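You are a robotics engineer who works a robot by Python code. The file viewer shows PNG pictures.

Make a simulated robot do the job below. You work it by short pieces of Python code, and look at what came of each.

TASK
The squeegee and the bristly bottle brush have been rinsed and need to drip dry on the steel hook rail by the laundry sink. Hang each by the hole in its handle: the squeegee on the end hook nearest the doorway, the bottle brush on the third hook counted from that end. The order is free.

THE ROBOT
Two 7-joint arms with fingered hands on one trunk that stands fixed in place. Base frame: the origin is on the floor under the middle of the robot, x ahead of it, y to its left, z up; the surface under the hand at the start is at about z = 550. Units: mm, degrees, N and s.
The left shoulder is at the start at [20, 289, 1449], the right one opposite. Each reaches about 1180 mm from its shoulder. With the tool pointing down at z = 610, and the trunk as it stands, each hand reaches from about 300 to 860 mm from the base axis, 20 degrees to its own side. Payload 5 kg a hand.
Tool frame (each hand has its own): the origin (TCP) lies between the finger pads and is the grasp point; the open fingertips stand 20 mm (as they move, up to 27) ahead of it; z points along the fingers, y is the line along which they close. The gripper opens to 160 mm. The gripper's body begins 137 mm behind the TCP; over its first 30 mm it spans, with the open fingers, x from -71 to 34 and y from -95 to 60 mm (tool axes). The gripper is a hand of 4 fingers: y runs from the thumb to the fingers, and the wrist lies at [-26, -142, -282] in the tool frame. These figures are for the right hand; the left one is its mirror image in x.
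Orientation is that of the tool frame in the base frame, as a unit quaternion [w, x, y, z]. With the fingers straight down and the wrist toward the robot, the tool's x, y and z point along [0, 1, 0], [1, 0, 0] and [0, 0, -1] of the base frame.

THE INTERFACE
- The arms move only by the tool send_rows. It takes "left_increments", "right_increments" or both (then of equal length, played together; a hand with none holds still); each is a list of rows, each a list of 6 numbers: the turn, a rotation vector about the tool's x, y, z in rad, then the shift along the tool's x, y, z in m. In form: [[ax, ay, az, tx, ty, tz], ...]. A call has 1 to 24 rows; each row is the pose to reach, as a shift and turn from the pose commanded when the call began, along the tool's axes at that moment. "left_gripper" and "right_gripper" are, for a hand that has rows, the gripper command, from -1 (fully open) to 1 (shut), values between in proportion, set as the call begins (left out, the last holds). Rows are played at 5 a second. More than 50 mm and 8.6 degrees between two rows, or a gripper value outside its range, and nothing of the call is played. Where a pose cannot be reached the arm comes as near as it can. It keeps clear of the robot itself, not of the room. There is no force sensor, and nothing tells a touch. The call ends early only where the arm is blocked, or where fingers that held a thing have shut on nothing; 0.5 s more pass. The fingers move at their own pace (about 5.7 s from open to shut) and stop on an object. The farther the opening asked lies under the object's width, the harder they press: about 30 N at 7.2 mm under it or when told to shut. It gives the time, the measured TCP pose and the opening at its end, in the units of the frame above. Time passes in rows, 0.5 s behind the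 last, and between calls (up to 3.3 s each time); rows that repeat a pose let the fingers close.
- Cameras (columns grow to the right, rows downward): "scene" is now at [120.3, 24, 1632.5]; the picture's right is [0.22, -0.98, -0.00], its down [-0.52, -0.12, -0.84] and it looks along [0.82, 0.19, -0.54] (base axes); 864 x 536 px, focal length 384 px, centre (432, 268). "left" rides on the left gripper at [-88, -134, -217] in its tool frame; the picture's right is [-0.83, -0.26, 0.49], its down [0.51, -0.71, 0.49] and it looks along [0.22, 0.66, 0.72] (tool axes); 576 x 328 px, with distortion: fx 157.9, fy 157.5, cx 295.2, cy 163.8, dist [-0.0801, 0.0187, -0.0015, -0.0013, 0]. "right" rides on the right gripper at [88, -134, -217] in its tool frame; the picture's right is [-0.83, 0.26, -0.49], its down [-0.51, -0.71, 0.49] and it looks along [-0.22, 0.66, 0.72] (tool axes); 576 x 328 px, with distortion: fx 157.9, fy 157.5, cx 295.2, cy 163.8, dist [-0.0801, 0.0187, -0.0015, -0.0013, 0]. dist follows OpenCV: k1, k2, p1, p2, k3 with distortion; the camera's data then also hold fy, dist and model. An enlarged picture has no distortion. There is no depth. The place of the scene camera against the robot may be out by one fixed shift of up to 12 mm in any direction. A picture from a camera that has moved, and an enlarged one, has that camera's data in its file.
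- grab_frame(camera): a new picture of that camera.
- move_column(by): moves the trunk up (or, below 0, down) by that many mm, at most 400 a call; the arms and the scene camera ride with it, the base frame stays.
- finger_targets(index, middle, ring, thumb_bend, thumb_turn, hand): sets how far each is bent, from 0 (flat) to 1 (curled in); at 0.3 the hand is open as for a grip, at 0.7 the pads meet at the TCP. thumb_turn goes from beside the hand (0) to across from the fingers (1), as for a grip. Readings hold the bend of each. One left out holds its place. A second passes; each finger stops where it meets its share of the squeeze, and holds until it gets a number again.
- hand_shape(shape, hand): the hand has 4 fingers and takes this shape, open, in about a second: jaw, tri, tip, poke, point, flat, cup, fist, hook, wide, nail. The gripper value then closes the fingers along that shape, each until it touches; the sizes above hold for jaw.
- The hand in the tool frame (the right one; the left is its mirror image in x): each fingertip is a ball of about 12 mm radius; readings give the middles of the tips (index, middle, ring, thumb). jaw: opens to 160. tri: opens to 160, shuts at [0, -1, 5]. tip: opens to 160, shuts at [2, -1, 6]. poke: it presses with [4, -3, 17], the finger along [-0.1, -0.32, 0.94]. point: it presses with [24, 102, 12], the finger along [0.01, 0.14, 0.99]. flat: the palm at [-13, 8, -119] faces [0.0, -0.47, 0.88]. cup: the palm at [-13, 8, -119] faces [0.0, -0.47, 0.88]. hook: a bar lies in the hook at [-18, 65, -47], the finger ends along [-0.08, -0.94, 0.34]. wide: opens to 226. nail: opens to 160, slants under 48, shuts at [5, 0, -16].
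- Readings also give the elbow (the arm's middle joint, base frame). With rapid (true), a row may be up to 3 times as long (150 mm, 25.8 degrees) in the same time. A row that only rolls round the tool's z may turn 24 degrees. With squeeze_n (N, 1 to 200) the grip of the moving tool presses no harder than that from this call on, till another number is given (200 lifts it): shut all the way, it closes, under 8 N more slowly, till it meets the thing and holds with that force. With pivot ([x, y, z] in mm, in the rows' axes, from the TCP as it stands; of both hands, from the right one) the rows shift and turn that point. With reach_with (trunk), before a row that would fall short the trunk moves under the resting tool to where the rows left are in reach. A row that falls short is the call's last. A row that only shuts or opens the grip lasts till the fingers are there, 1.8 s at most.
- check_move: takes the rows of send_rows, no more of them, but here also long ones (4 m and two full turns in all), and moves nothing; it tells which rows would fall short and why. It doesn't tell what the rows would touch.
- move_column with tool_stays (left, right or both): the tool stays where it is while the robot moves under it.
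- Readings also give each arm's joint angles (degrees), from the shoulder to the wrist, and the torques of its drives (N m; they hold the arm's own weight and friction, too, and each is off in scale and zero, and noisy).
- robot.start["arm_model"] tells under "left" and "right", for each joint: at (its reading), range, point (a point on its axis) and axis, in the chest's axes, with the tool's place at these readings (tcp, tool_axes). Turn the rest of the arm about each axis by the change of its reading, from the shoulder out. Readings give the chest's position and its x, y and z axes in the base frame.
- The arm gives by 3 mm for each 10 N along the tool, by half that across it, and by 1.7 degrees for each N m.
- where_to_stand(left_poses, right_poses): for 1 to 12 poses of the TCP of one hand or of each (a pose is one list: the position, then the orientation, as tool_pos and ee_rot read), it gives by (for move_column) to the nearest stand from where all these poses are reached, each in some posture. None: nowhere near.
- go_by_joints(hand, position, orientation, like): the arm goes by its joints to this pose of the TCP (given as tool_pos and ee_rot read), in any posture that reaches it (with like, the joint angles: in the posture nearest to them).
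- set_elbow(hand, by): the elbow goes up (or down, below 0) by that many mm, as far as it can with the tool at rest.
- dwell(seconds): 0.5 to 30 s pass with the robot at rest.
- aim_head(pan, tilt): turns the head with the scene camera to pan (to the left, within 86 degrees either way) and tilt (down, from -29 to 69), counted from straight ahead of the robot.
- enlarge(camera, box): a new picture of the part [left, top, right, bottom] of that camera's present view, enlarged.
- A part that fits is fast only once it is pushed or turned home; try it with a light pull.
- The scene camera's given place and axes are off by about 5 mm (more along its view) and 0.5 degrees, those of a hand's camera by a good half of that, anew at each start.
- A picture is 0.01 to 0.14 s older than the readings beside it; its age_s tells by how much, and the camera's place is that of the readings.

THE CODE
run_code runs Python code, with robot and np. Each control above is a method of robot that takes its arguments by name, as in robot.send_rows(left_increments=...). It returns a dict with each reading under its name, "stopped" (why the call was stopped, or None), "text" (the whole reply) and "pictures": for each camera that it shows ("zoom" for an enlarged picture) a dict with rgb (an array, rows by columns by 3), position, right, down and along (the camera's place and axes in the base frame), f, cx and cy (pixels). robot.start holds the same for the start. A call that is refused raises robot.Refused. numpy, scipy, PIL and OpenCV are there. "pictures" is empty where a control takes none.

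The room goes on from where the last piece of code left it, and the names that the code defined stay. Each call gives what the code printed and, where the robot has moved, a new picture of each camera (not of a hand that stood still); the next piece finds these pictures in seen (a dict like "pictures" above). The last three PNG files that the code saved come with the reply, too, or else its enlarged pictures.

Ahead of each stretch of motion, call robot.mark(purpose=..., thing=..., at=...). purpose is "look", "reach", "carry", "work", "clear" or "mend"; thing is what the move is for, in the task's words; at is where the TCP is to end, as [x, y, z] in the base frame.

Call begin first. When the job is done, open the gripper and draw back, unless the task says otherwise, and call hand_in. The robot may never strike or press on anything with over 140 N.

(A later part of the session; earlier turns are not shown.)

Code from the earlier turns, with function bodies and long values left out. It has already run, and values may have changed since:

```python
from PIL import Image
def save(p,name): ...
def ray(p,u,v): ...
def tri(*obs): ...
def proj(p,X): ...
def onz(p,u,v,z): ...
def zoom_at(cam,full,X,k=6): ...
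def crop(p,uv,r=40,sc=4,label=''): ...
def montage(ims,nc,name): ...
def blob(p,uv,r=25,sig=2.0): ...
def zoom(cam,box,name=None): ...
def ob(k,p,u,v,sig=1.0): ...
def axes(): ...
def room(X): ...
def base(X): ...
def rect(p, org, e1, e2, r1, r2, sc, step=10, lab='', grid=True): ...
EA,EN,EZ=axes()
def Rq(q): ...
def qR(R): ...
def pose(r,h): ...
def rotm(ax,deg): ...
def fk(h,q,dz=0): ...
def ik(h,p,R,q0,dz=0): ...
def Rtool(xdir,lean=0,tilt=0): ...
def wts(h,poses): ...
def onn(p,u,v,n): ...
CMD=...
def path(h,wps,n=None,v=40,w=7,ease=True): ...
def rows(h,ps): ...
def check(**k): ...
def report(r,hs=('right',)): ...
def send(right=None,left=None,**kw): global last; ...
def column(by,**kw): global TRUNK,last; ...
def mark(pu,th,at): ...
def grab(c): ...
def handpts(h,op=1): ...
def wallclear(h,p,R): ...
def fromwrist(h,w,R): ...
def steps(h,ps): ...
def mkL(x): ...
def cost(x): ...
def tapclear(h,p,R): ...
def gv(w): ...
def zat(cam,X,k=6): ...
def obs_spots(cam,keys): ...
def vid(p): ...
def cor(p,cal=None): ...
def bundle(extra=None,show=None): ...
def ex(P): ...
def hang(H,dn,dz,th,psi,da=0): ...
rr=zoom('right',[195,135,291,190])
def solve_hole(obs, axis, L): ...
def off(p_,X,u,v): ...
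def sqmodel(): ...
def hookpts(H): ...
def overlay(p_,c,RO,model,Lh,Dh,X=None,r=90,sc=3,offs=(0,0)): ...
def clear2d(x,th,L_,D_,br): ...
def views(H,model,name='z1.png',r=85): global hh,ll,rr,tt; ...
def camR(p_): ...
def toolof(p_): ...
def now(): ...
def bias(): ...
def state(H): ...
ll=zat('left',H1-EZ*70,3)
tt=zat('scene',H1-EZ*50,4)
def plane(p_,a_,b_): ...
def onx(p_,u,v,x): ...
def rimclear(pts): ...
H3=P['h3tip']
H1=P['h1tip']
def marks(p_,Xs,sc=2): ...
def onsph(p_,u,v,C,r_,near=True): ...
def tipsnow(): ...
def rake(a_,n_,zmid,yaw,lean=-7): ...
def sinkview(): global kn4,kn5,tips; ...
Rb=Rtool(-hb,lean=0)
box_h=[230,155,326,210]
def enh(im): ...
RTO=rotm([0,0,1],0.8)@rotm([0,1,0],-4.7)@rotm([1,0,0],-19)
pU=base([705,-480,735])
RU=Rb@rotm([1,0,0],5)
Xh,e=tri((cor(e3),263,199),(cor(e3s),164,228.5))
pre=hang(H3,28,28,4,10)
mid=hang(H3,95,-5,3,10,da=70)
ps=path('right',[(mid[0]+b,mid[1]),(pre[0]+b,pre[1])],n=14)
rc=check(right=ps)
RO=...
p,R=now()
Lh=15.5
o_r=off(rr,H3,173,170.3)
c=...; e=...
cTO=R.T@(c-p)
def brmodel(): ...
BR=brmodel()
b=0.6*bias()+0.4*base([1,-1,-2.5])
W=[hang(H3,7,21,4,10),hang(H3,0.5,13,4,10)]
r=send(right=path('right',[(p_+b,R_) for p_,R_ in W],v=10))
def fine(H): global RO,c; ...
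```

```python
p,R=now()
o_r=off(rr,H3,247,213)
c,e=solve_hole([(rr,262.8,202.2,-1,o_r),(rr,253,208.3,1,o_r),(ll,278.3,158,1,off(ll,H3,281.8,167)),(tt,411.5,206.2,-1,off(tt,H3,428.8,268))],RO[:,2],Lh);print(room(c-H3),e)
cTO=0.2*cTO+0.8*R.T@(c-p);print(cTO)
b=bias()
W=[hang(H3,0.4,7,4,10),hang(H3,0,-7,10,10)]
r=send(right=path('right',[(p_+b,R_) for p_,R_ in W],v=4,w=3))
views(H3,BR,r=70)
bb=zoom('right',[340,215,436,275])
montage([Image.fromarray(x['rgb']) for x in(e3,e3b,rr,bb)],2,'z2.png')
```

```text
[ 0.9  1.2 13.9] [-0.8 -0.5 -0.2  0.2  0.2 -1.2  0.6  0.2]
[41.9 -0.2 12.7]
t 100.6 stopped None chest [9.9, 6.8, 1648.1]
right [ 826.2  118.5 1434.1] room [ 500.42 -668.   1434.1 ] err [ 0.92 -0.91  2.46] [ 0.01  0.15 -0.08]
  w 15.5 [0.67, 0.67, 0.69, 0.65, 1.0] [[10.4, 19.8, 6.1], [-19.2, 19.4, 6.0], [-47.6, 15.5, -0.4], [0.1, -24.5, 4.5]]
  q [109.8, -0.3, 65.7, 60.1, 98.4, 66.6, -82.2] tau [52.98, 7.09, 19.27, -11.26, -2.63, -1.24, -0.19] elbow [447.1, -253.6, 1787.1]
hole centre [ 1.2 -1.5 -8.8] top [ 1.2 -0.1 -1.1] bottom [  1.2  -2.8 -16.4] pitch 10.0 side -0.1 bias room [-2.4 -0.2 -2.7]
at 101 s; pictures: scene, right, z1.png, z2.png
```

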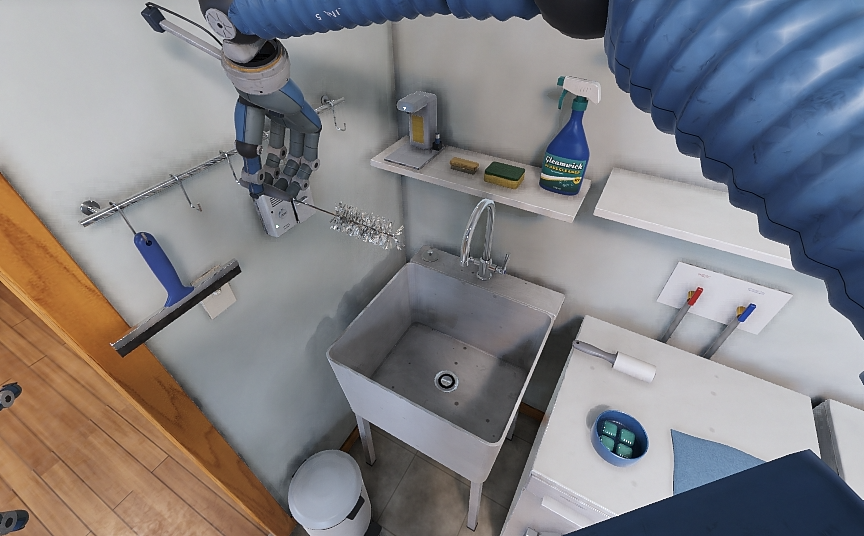

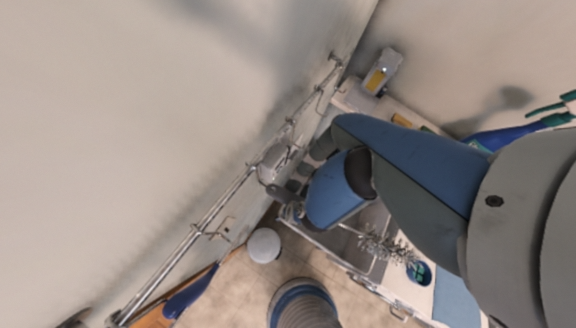

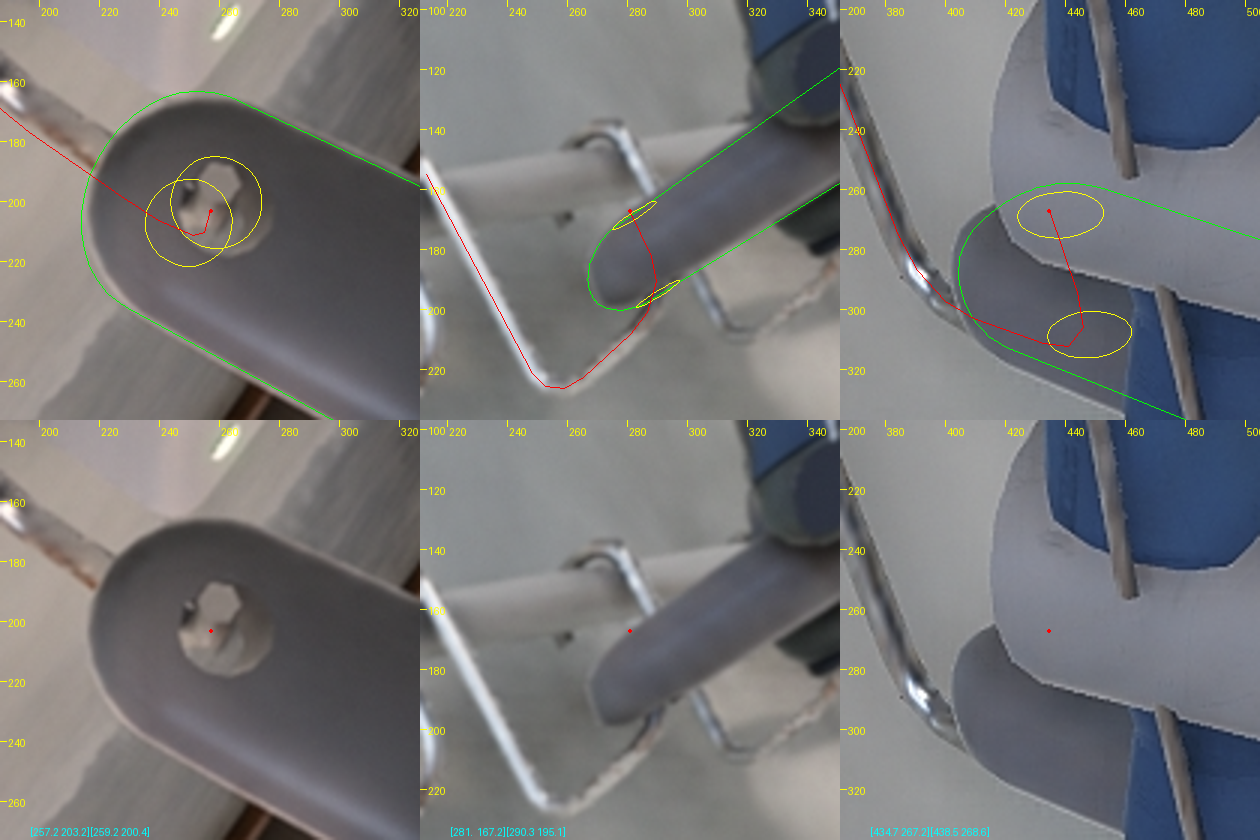

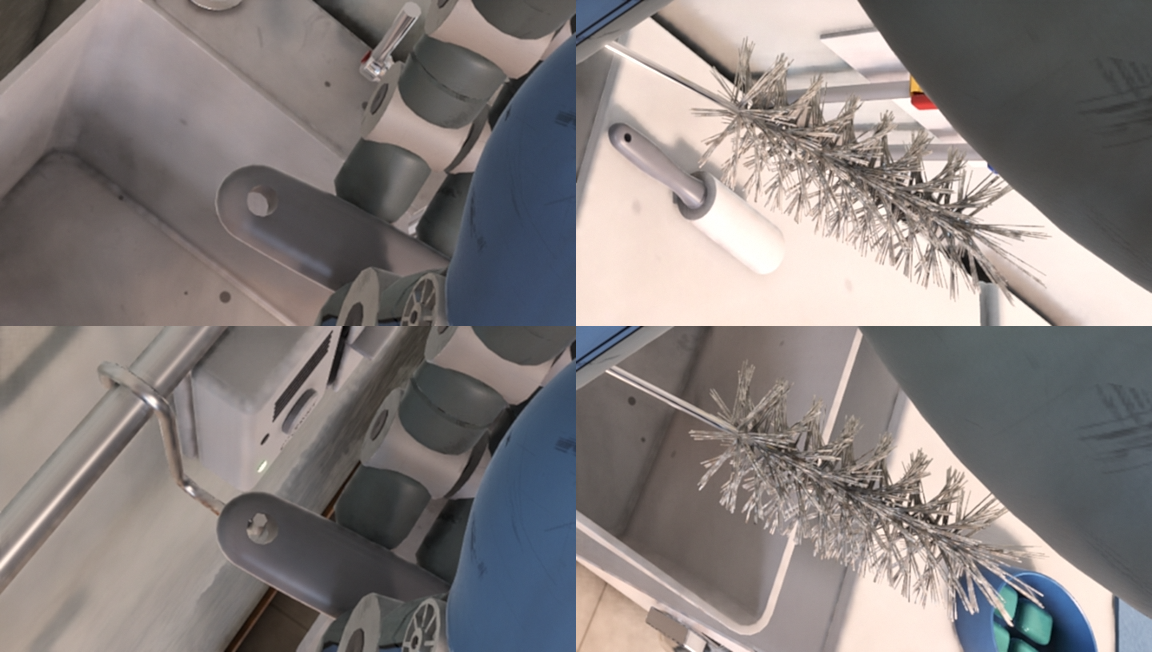

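```python
def hang2(H,dn,dz,th,psi,tw):
    RO=Rtool(-EN,lean=th)@rotm([0,0,1],-psi)@rotm([1,0,0],-tw)
    Rt=RO@RTO.T
    return H+EN*dn+EZ*dz-Rt@cTO,Rt
b=base([-0.3,-1.1,-3.2])
W=[hang2(H3,-1.6,-12,25,8,1),hang2(H3,-4.3,-16,48,5,4)]
ps=path('right',[(p_+b,R_) for p_,R_ in W],v=6,w=3.5)
r=send(right=ps)
views(H3,BR,r=70)
bb=zoom('right',[340,215,436,275])
montage([Image.fromarray(x['rgb']) for x in(e3,e3b,rr,bb)],2,'z2.png')
pf,Rf=hang2(H3,-12.5,-20,87,0,8)
print(room(pf+np.array([[10,31,6],[-19,31,6],[-48,31,0],[0,-33,4],[-22,76,-50],[-20,52,-12],[-290,-4,-14]])@Rf.T))
```

```text
t 103.9 stopped None chest [8.9, 5.5, 1648.4]
right [ 830.7  127.5 1402.3] room [ 497.24 -677.55 1402.3 ] err [-0.25 -2.17  5.27] [0.15 0.23 0.03]
  w 14.3 [0.66, 0.67, 0.69, 0.66, 1.0] [[10.8, 19.5, 6.8], [-19.2, 19.4, 6.0], [-47.6, 15.5, -0.4], [0.2, -23.5, 5.3]]
  q [105.1, 14.0, 59.6, 94.2, 34.8, 46.3, -11.6] tau [47.19, 3.46, 24.39, -7.22, -3.79, 0.8, -0.54] elbow [451.3, -367.5, 1746.8]
hole centre [  0.8  -4.2 -14.3] top [ 0.3  1.6 -9.2] bottom [  1.3  -9.9 -19.5] pitch 48.3 side 3.8 bias room [-1.  -1.3 -4.9]
[[ 521.2 -721.5 1389.9]
 [ 521.1 -722.4 1360.9]
 [ 522.2 -717.4 1331.7]
 [ 458.7 -707.7 1379.6]
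 [ 575.9 -676.1 1356.4]
 [ 545.1 -708.8 1359.4]
 [ 490.  -704.5 1089.3]]
at 104 s; pictures: scene, right, z1.png, z2.png
```

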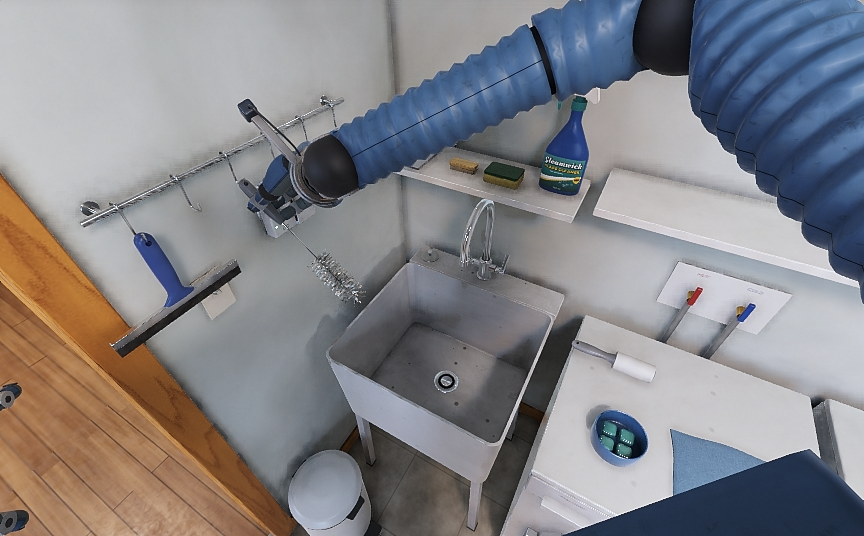

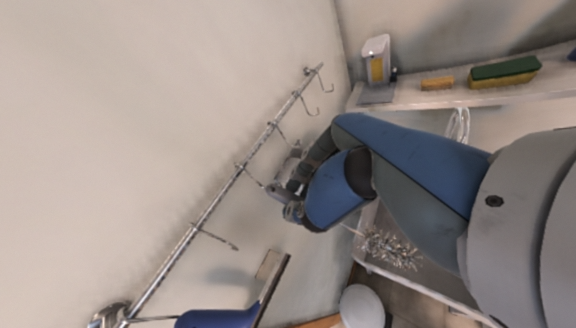

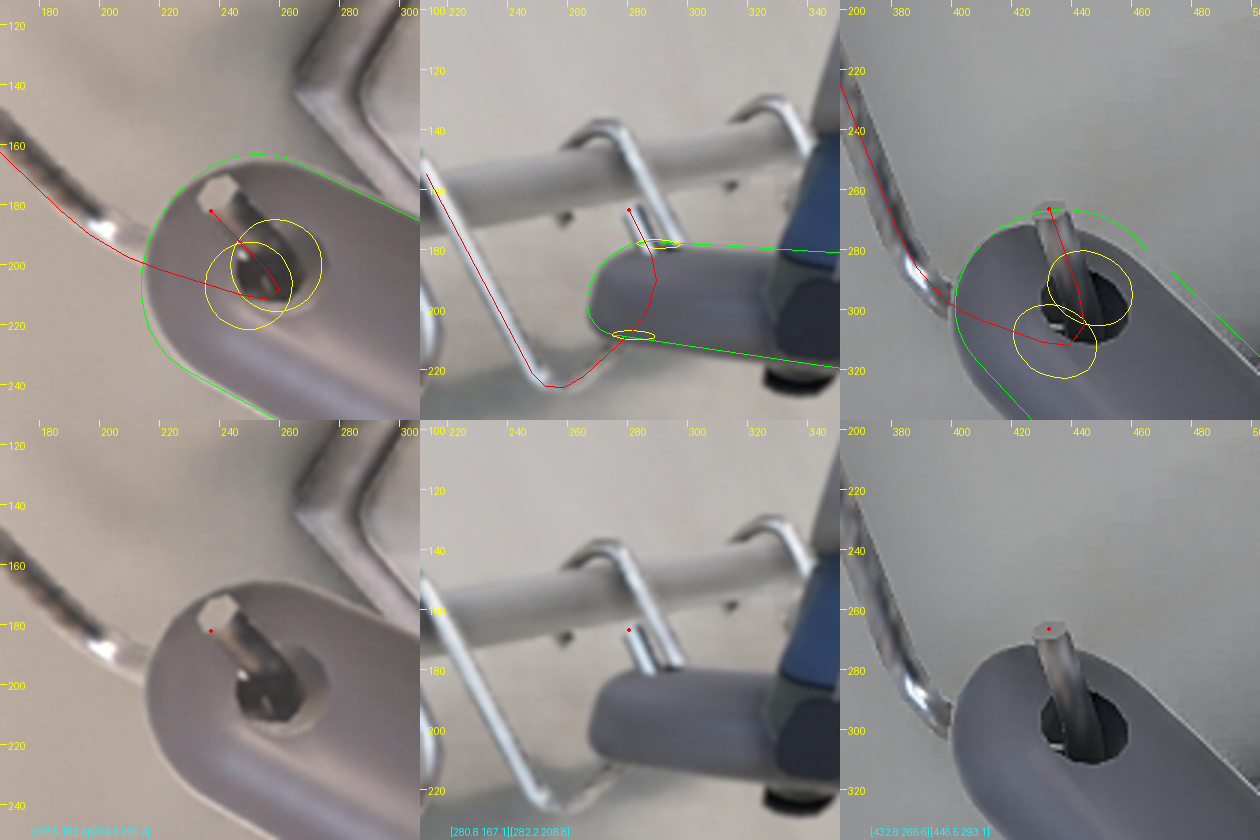

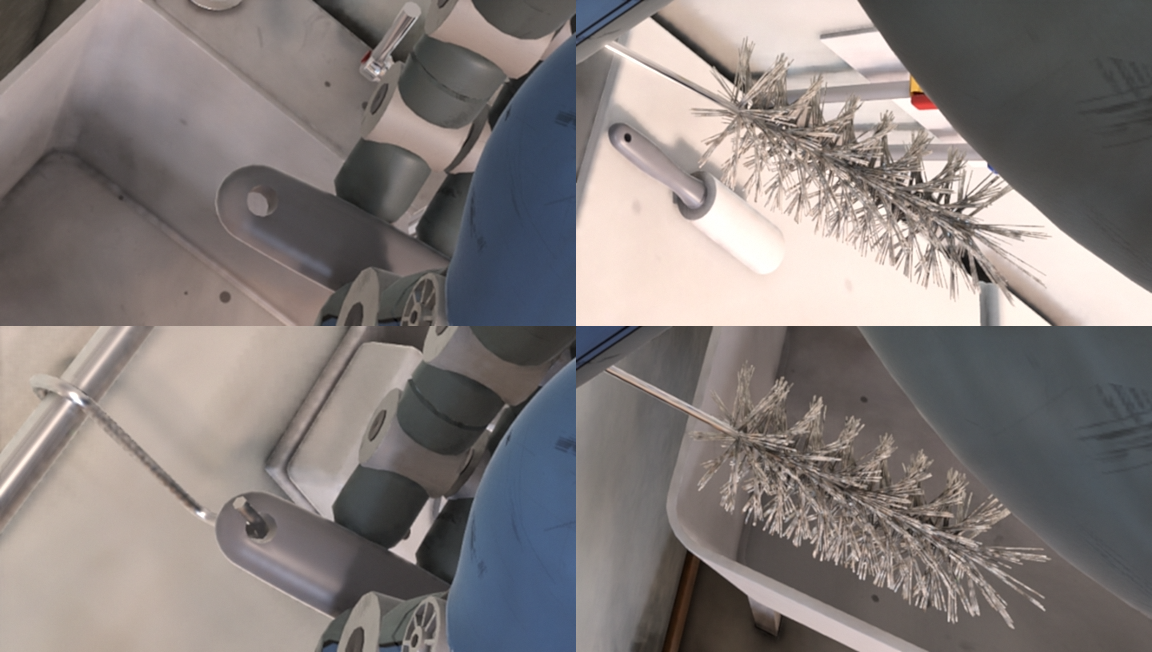

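```python
b=base([0.1,-1.0,-3.0])
W=[hang2(H3,-8.5,-18.6,68,2.5,6),hang2(H3,-13,-20,89,0,7)]
ps=path('right',[(p_+b,R_) for p_,R_ in W],v=6,w=4)
rc=check(right=ps)
r=send(right=ps)
views(H3,BR,r=70)
bb=zoom('right',[340,215,436,275]);lw=zat('left',H3-EZ*130,2.5)
montage([Image.fromarray(x['rgb']) for x in(lw,e3b,rr,bb)],2,'z2.png')
```

```text
every row is in reach
right fingertips at the last pose, as now bent (base frame): [[872.0, 150.0, 1392.0], [872.0, 151.0, 1362.0], [867.0, 149.0, 1333.0], [836.0, 172.0, 1380.0]]
t 106.9 stopped None chest [8.4, 5.8, 1648.4]
right [ 852.7  155.3 1380.5] room [ 493.14 -712.76 1380.5 ] err [ 0.51 -0.96  4.28] [-0.14 -0.    0.19]
  w 14.7 [0.66, 0.67, 0.7, 0.65, 1.0] [[11.6, 20.2, 6.4], [-19.2, 19.4, 6.0], [-47.6, 15.5, -0.4], [0.2, -23.5, 5.3]]
  q [74.8, 12.6, 69.2, 81.8, -33.1, 60.4, 33.8] tau [46.06, -1.75, 23.54, 1.95, -4.23, 2.82, -0.66] elbow [446.7, -353.8, 1522.7]
hole centre [  0.7 -13.3 -20.1] top [ -0.3  -5.6 -20. ] bottom [  1.6 -21.  -20.3] pitch 88.9 side 6.9 bias room [-0.6 -0.7 -2.9]
at 107 s; pictures: scene, right, z1.png, z2.png
```

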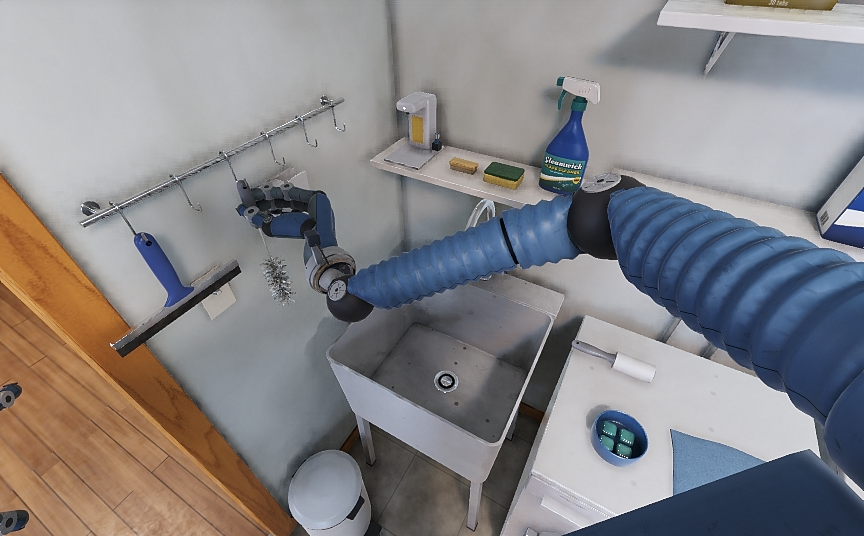

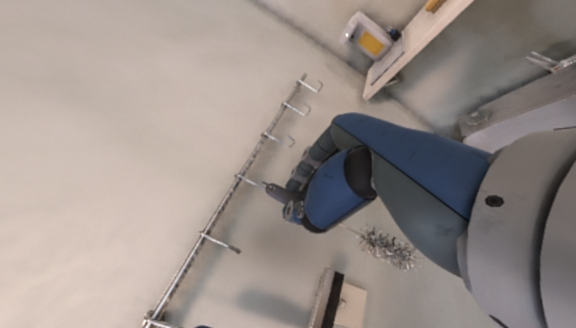

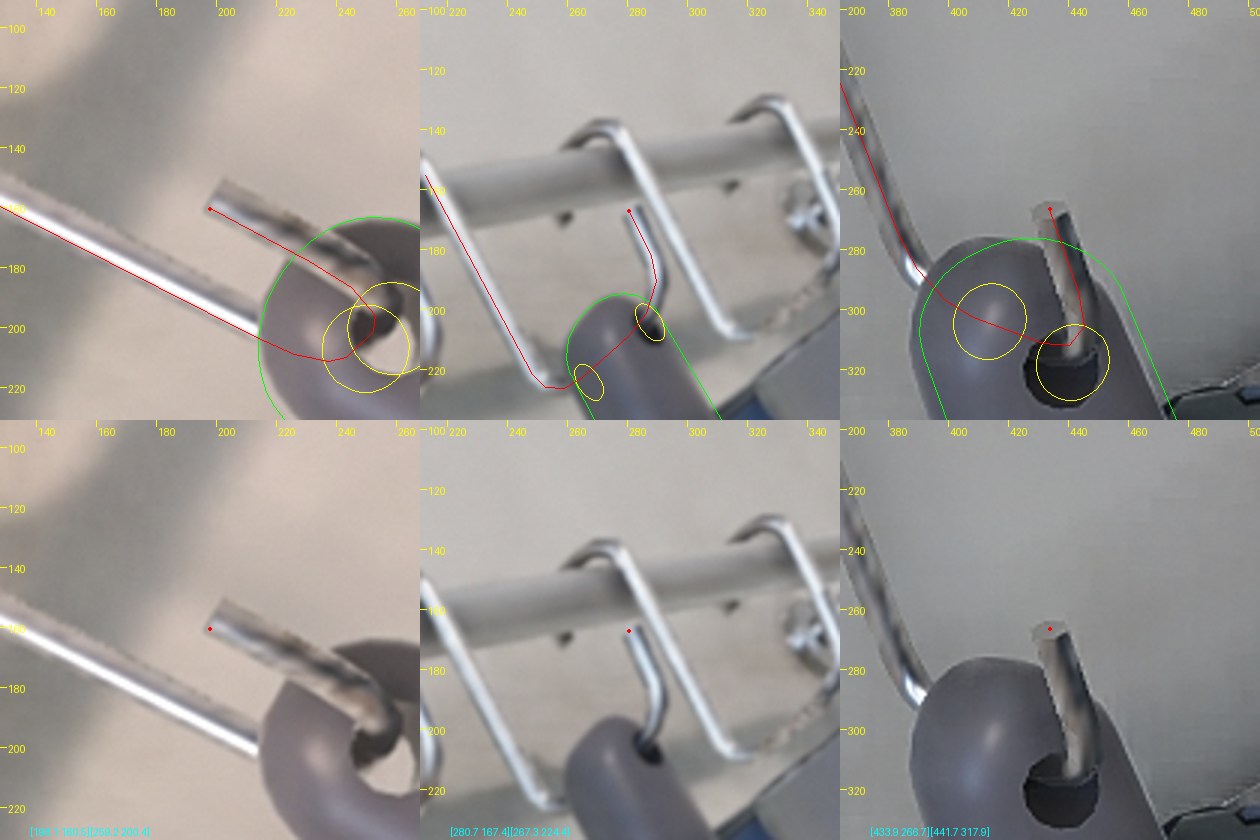

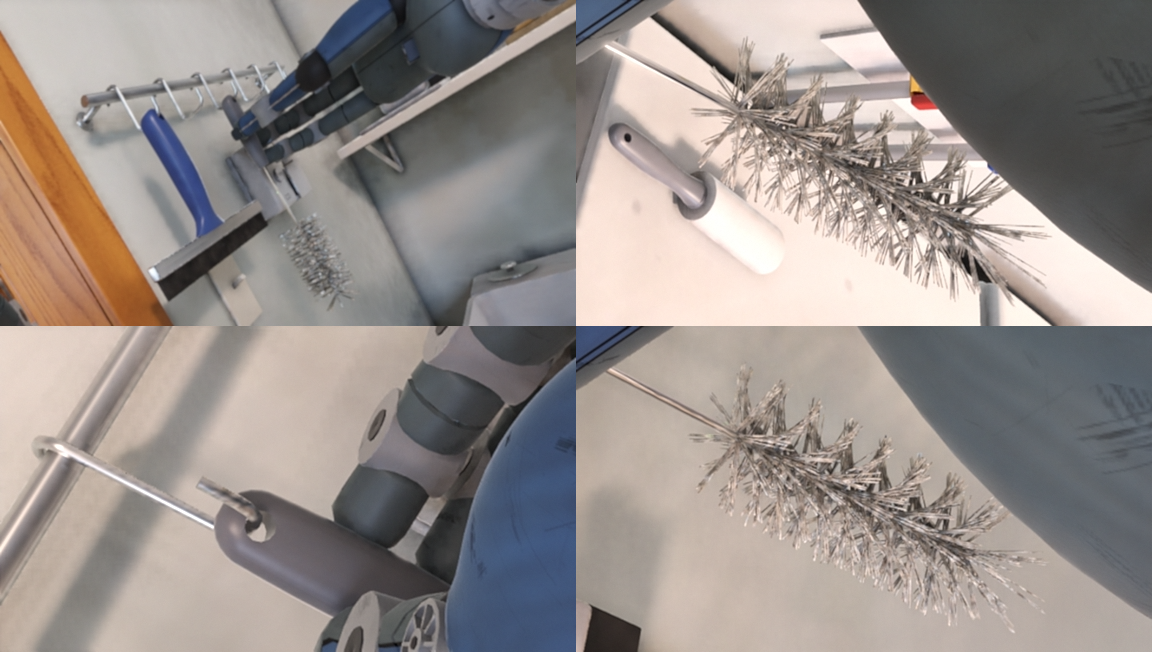

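```python
p,R=CMD['right']
pe=p-R[:,2]*70+base([30,90,-25])
mark('clear','bottle brush',pe)
ps=[(p,R)]*6+path('right',[(p-R[:,2]*70,R)],v=18)
rc=check(right=ps+[(pe,R@rotm([0,1,0],-15))])
r=send(right=ps,right_gripper=float(1-2*42/226))
ll=zat('left',H3-EZ*100,3);tt=zat('scene',H3-EZ*50,5);save(ll,'z1.png');save(tt,'z2.png')
```

```text
every row is in reach
right fingertips at the last pose, as now bent (base frame): [[794.0, 8.0, 1360.0], [789.0, 3.0, 1331.0], [780.0, -5.0, 1304.0], [755.0, 28.0, 1350.0]]
t 110.8 stopped None chest [7.3, 4.7, 1648.9]
right [ 815.    95.7 1376.4] room [ 508.62 -643.96 1376.4 ] err [ 0.87 -1.98  4.72] [-0.22  0.33  0.05]
  w 40.6 [0.59, 0.6, 0.59, 0.6, 1.0] [[10.1, 32.5, 6.6], [-19.3, 32.8, 6.7], [-48.5, 35.0, 0.8], [0.0, -34.8, 5.1]]
  q [75.1, 20.9, 67.8, 92.8, -35.1, 63.8, 32.9] tau [45.8, -0.29, 25.1, 3.38, -4.96, 3.15, -0.56] elbow [432.1, -416.1, 1527.8]
at 111 s; pictures: scene, right, z1.png, z2.png
```

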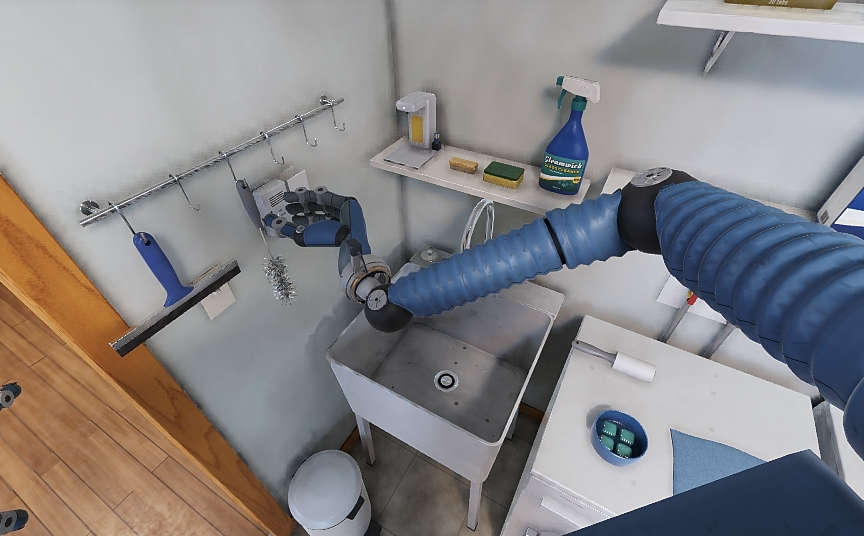

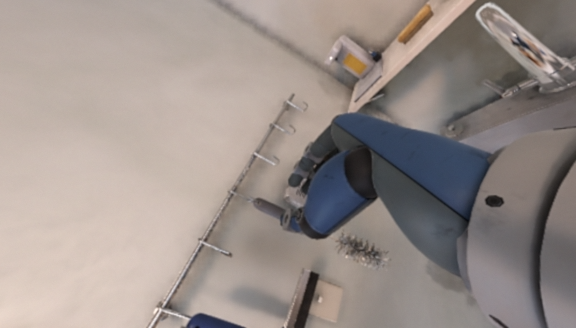

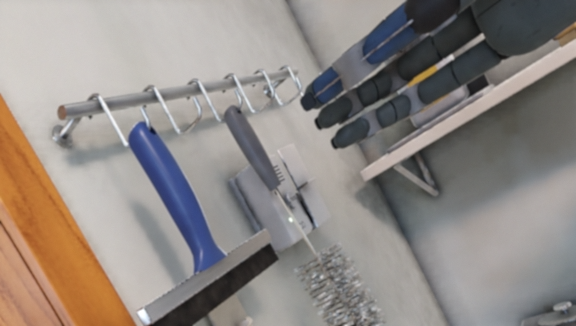

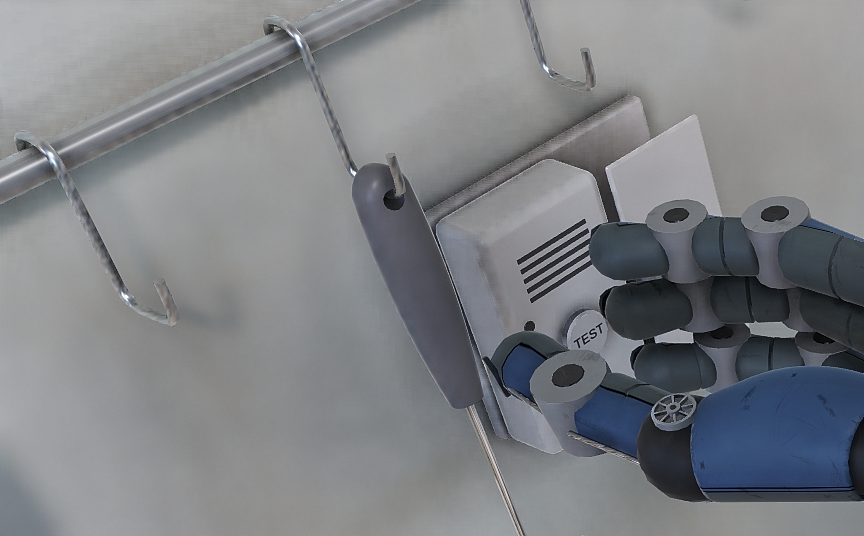

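```python
p,R=CMD['right']
r=send(right=path('right',[(pe,R@rotm([0,1,0],-15))],n=14),right_gripper=float(1-2*160/226))
fin=zoom('scene',[70,120,340,370],'z1.png')
montage([crop(x,proj(cor(x),H-EZ*15)[0],r=90,sc=2) for H in(H1,H3) for x in(zat('scene',H,6),zat('left',H,6),zat('right',H,6))],3,'z2.png')
zoom('scene',[360,60,864,500],'z3.png')
```

```text
t 114.1 stopped None chest [9.1, 4.0, 1650.1]
right [ 771.7    9.8 1351. ] room [ 538.74 -552.6  1351.  ] err [-0.   -3.03  4.32] [ 0.06  0.15 -0.13]
  w 155.2 [0.3, 0.3, 0.3, 0.25, 0.97] [[9.9, 90.2, 6.4], [-18.5, 91.5, 6.6], [-48.6, 92.9, -0.2], [0.8, -92.6, 2.8]]
  q [82.4, 32.4, 62.3, 108.4, -23.1, 62.0, 19.6] tau [43.43, 0.9, 25.58, 3.13, -5.0, 2.99, -0.67] elbow [407.4, -504.0, 1580.3]
at 114 s; pictures: scene, right, z1.png, z2.png, z3.png
```

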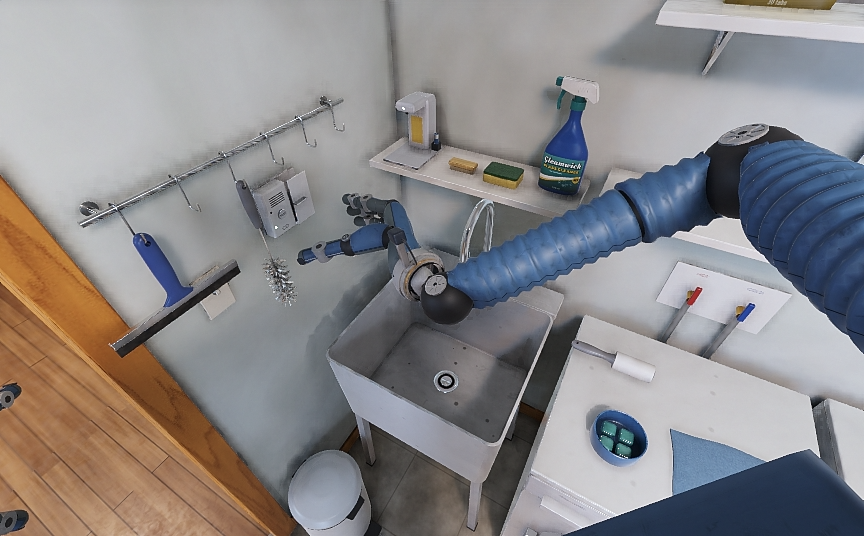

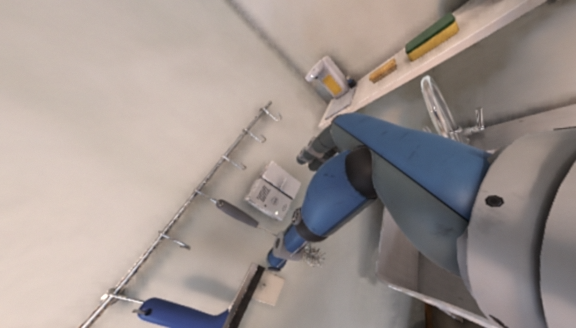

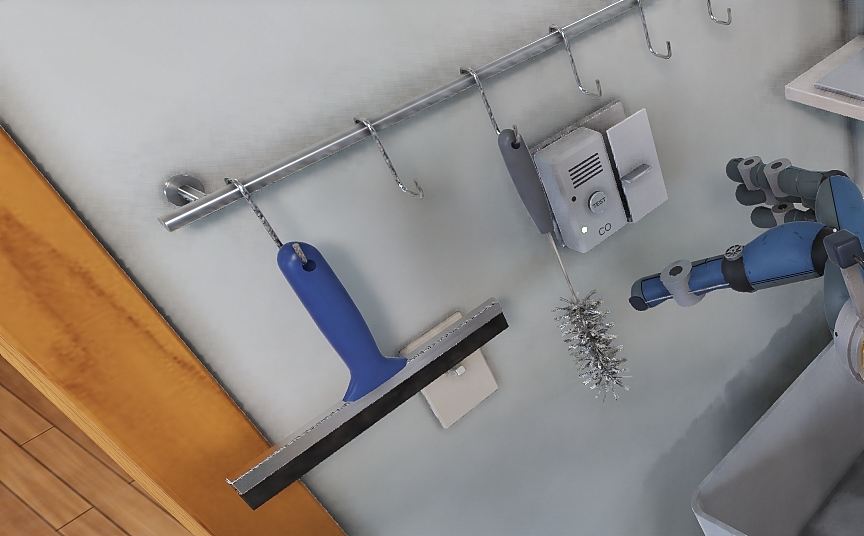

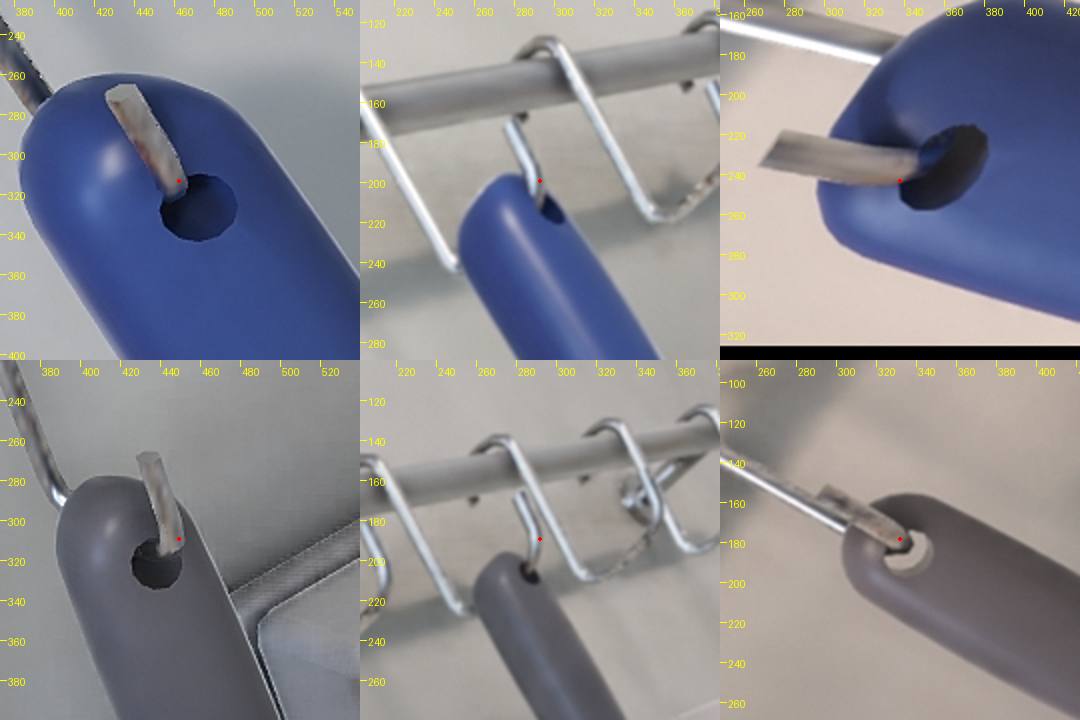

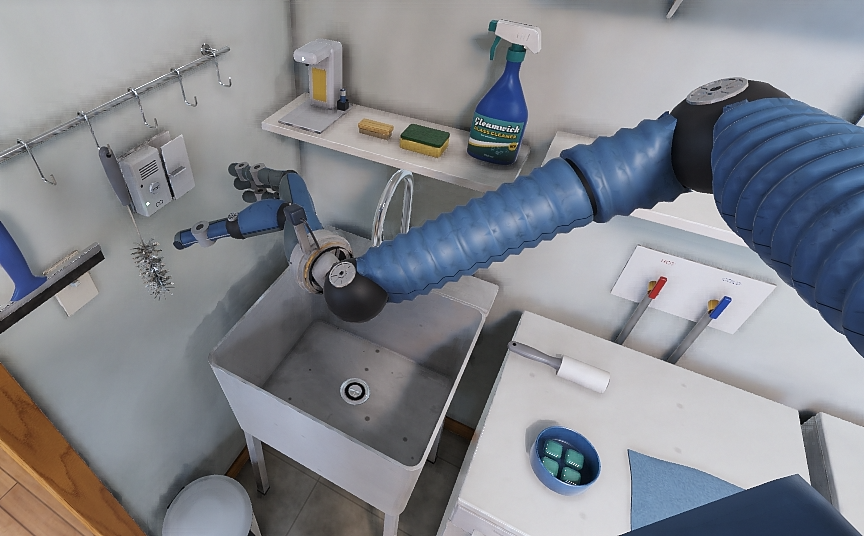

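Request:
hand_in()

```text
Handed in.
```

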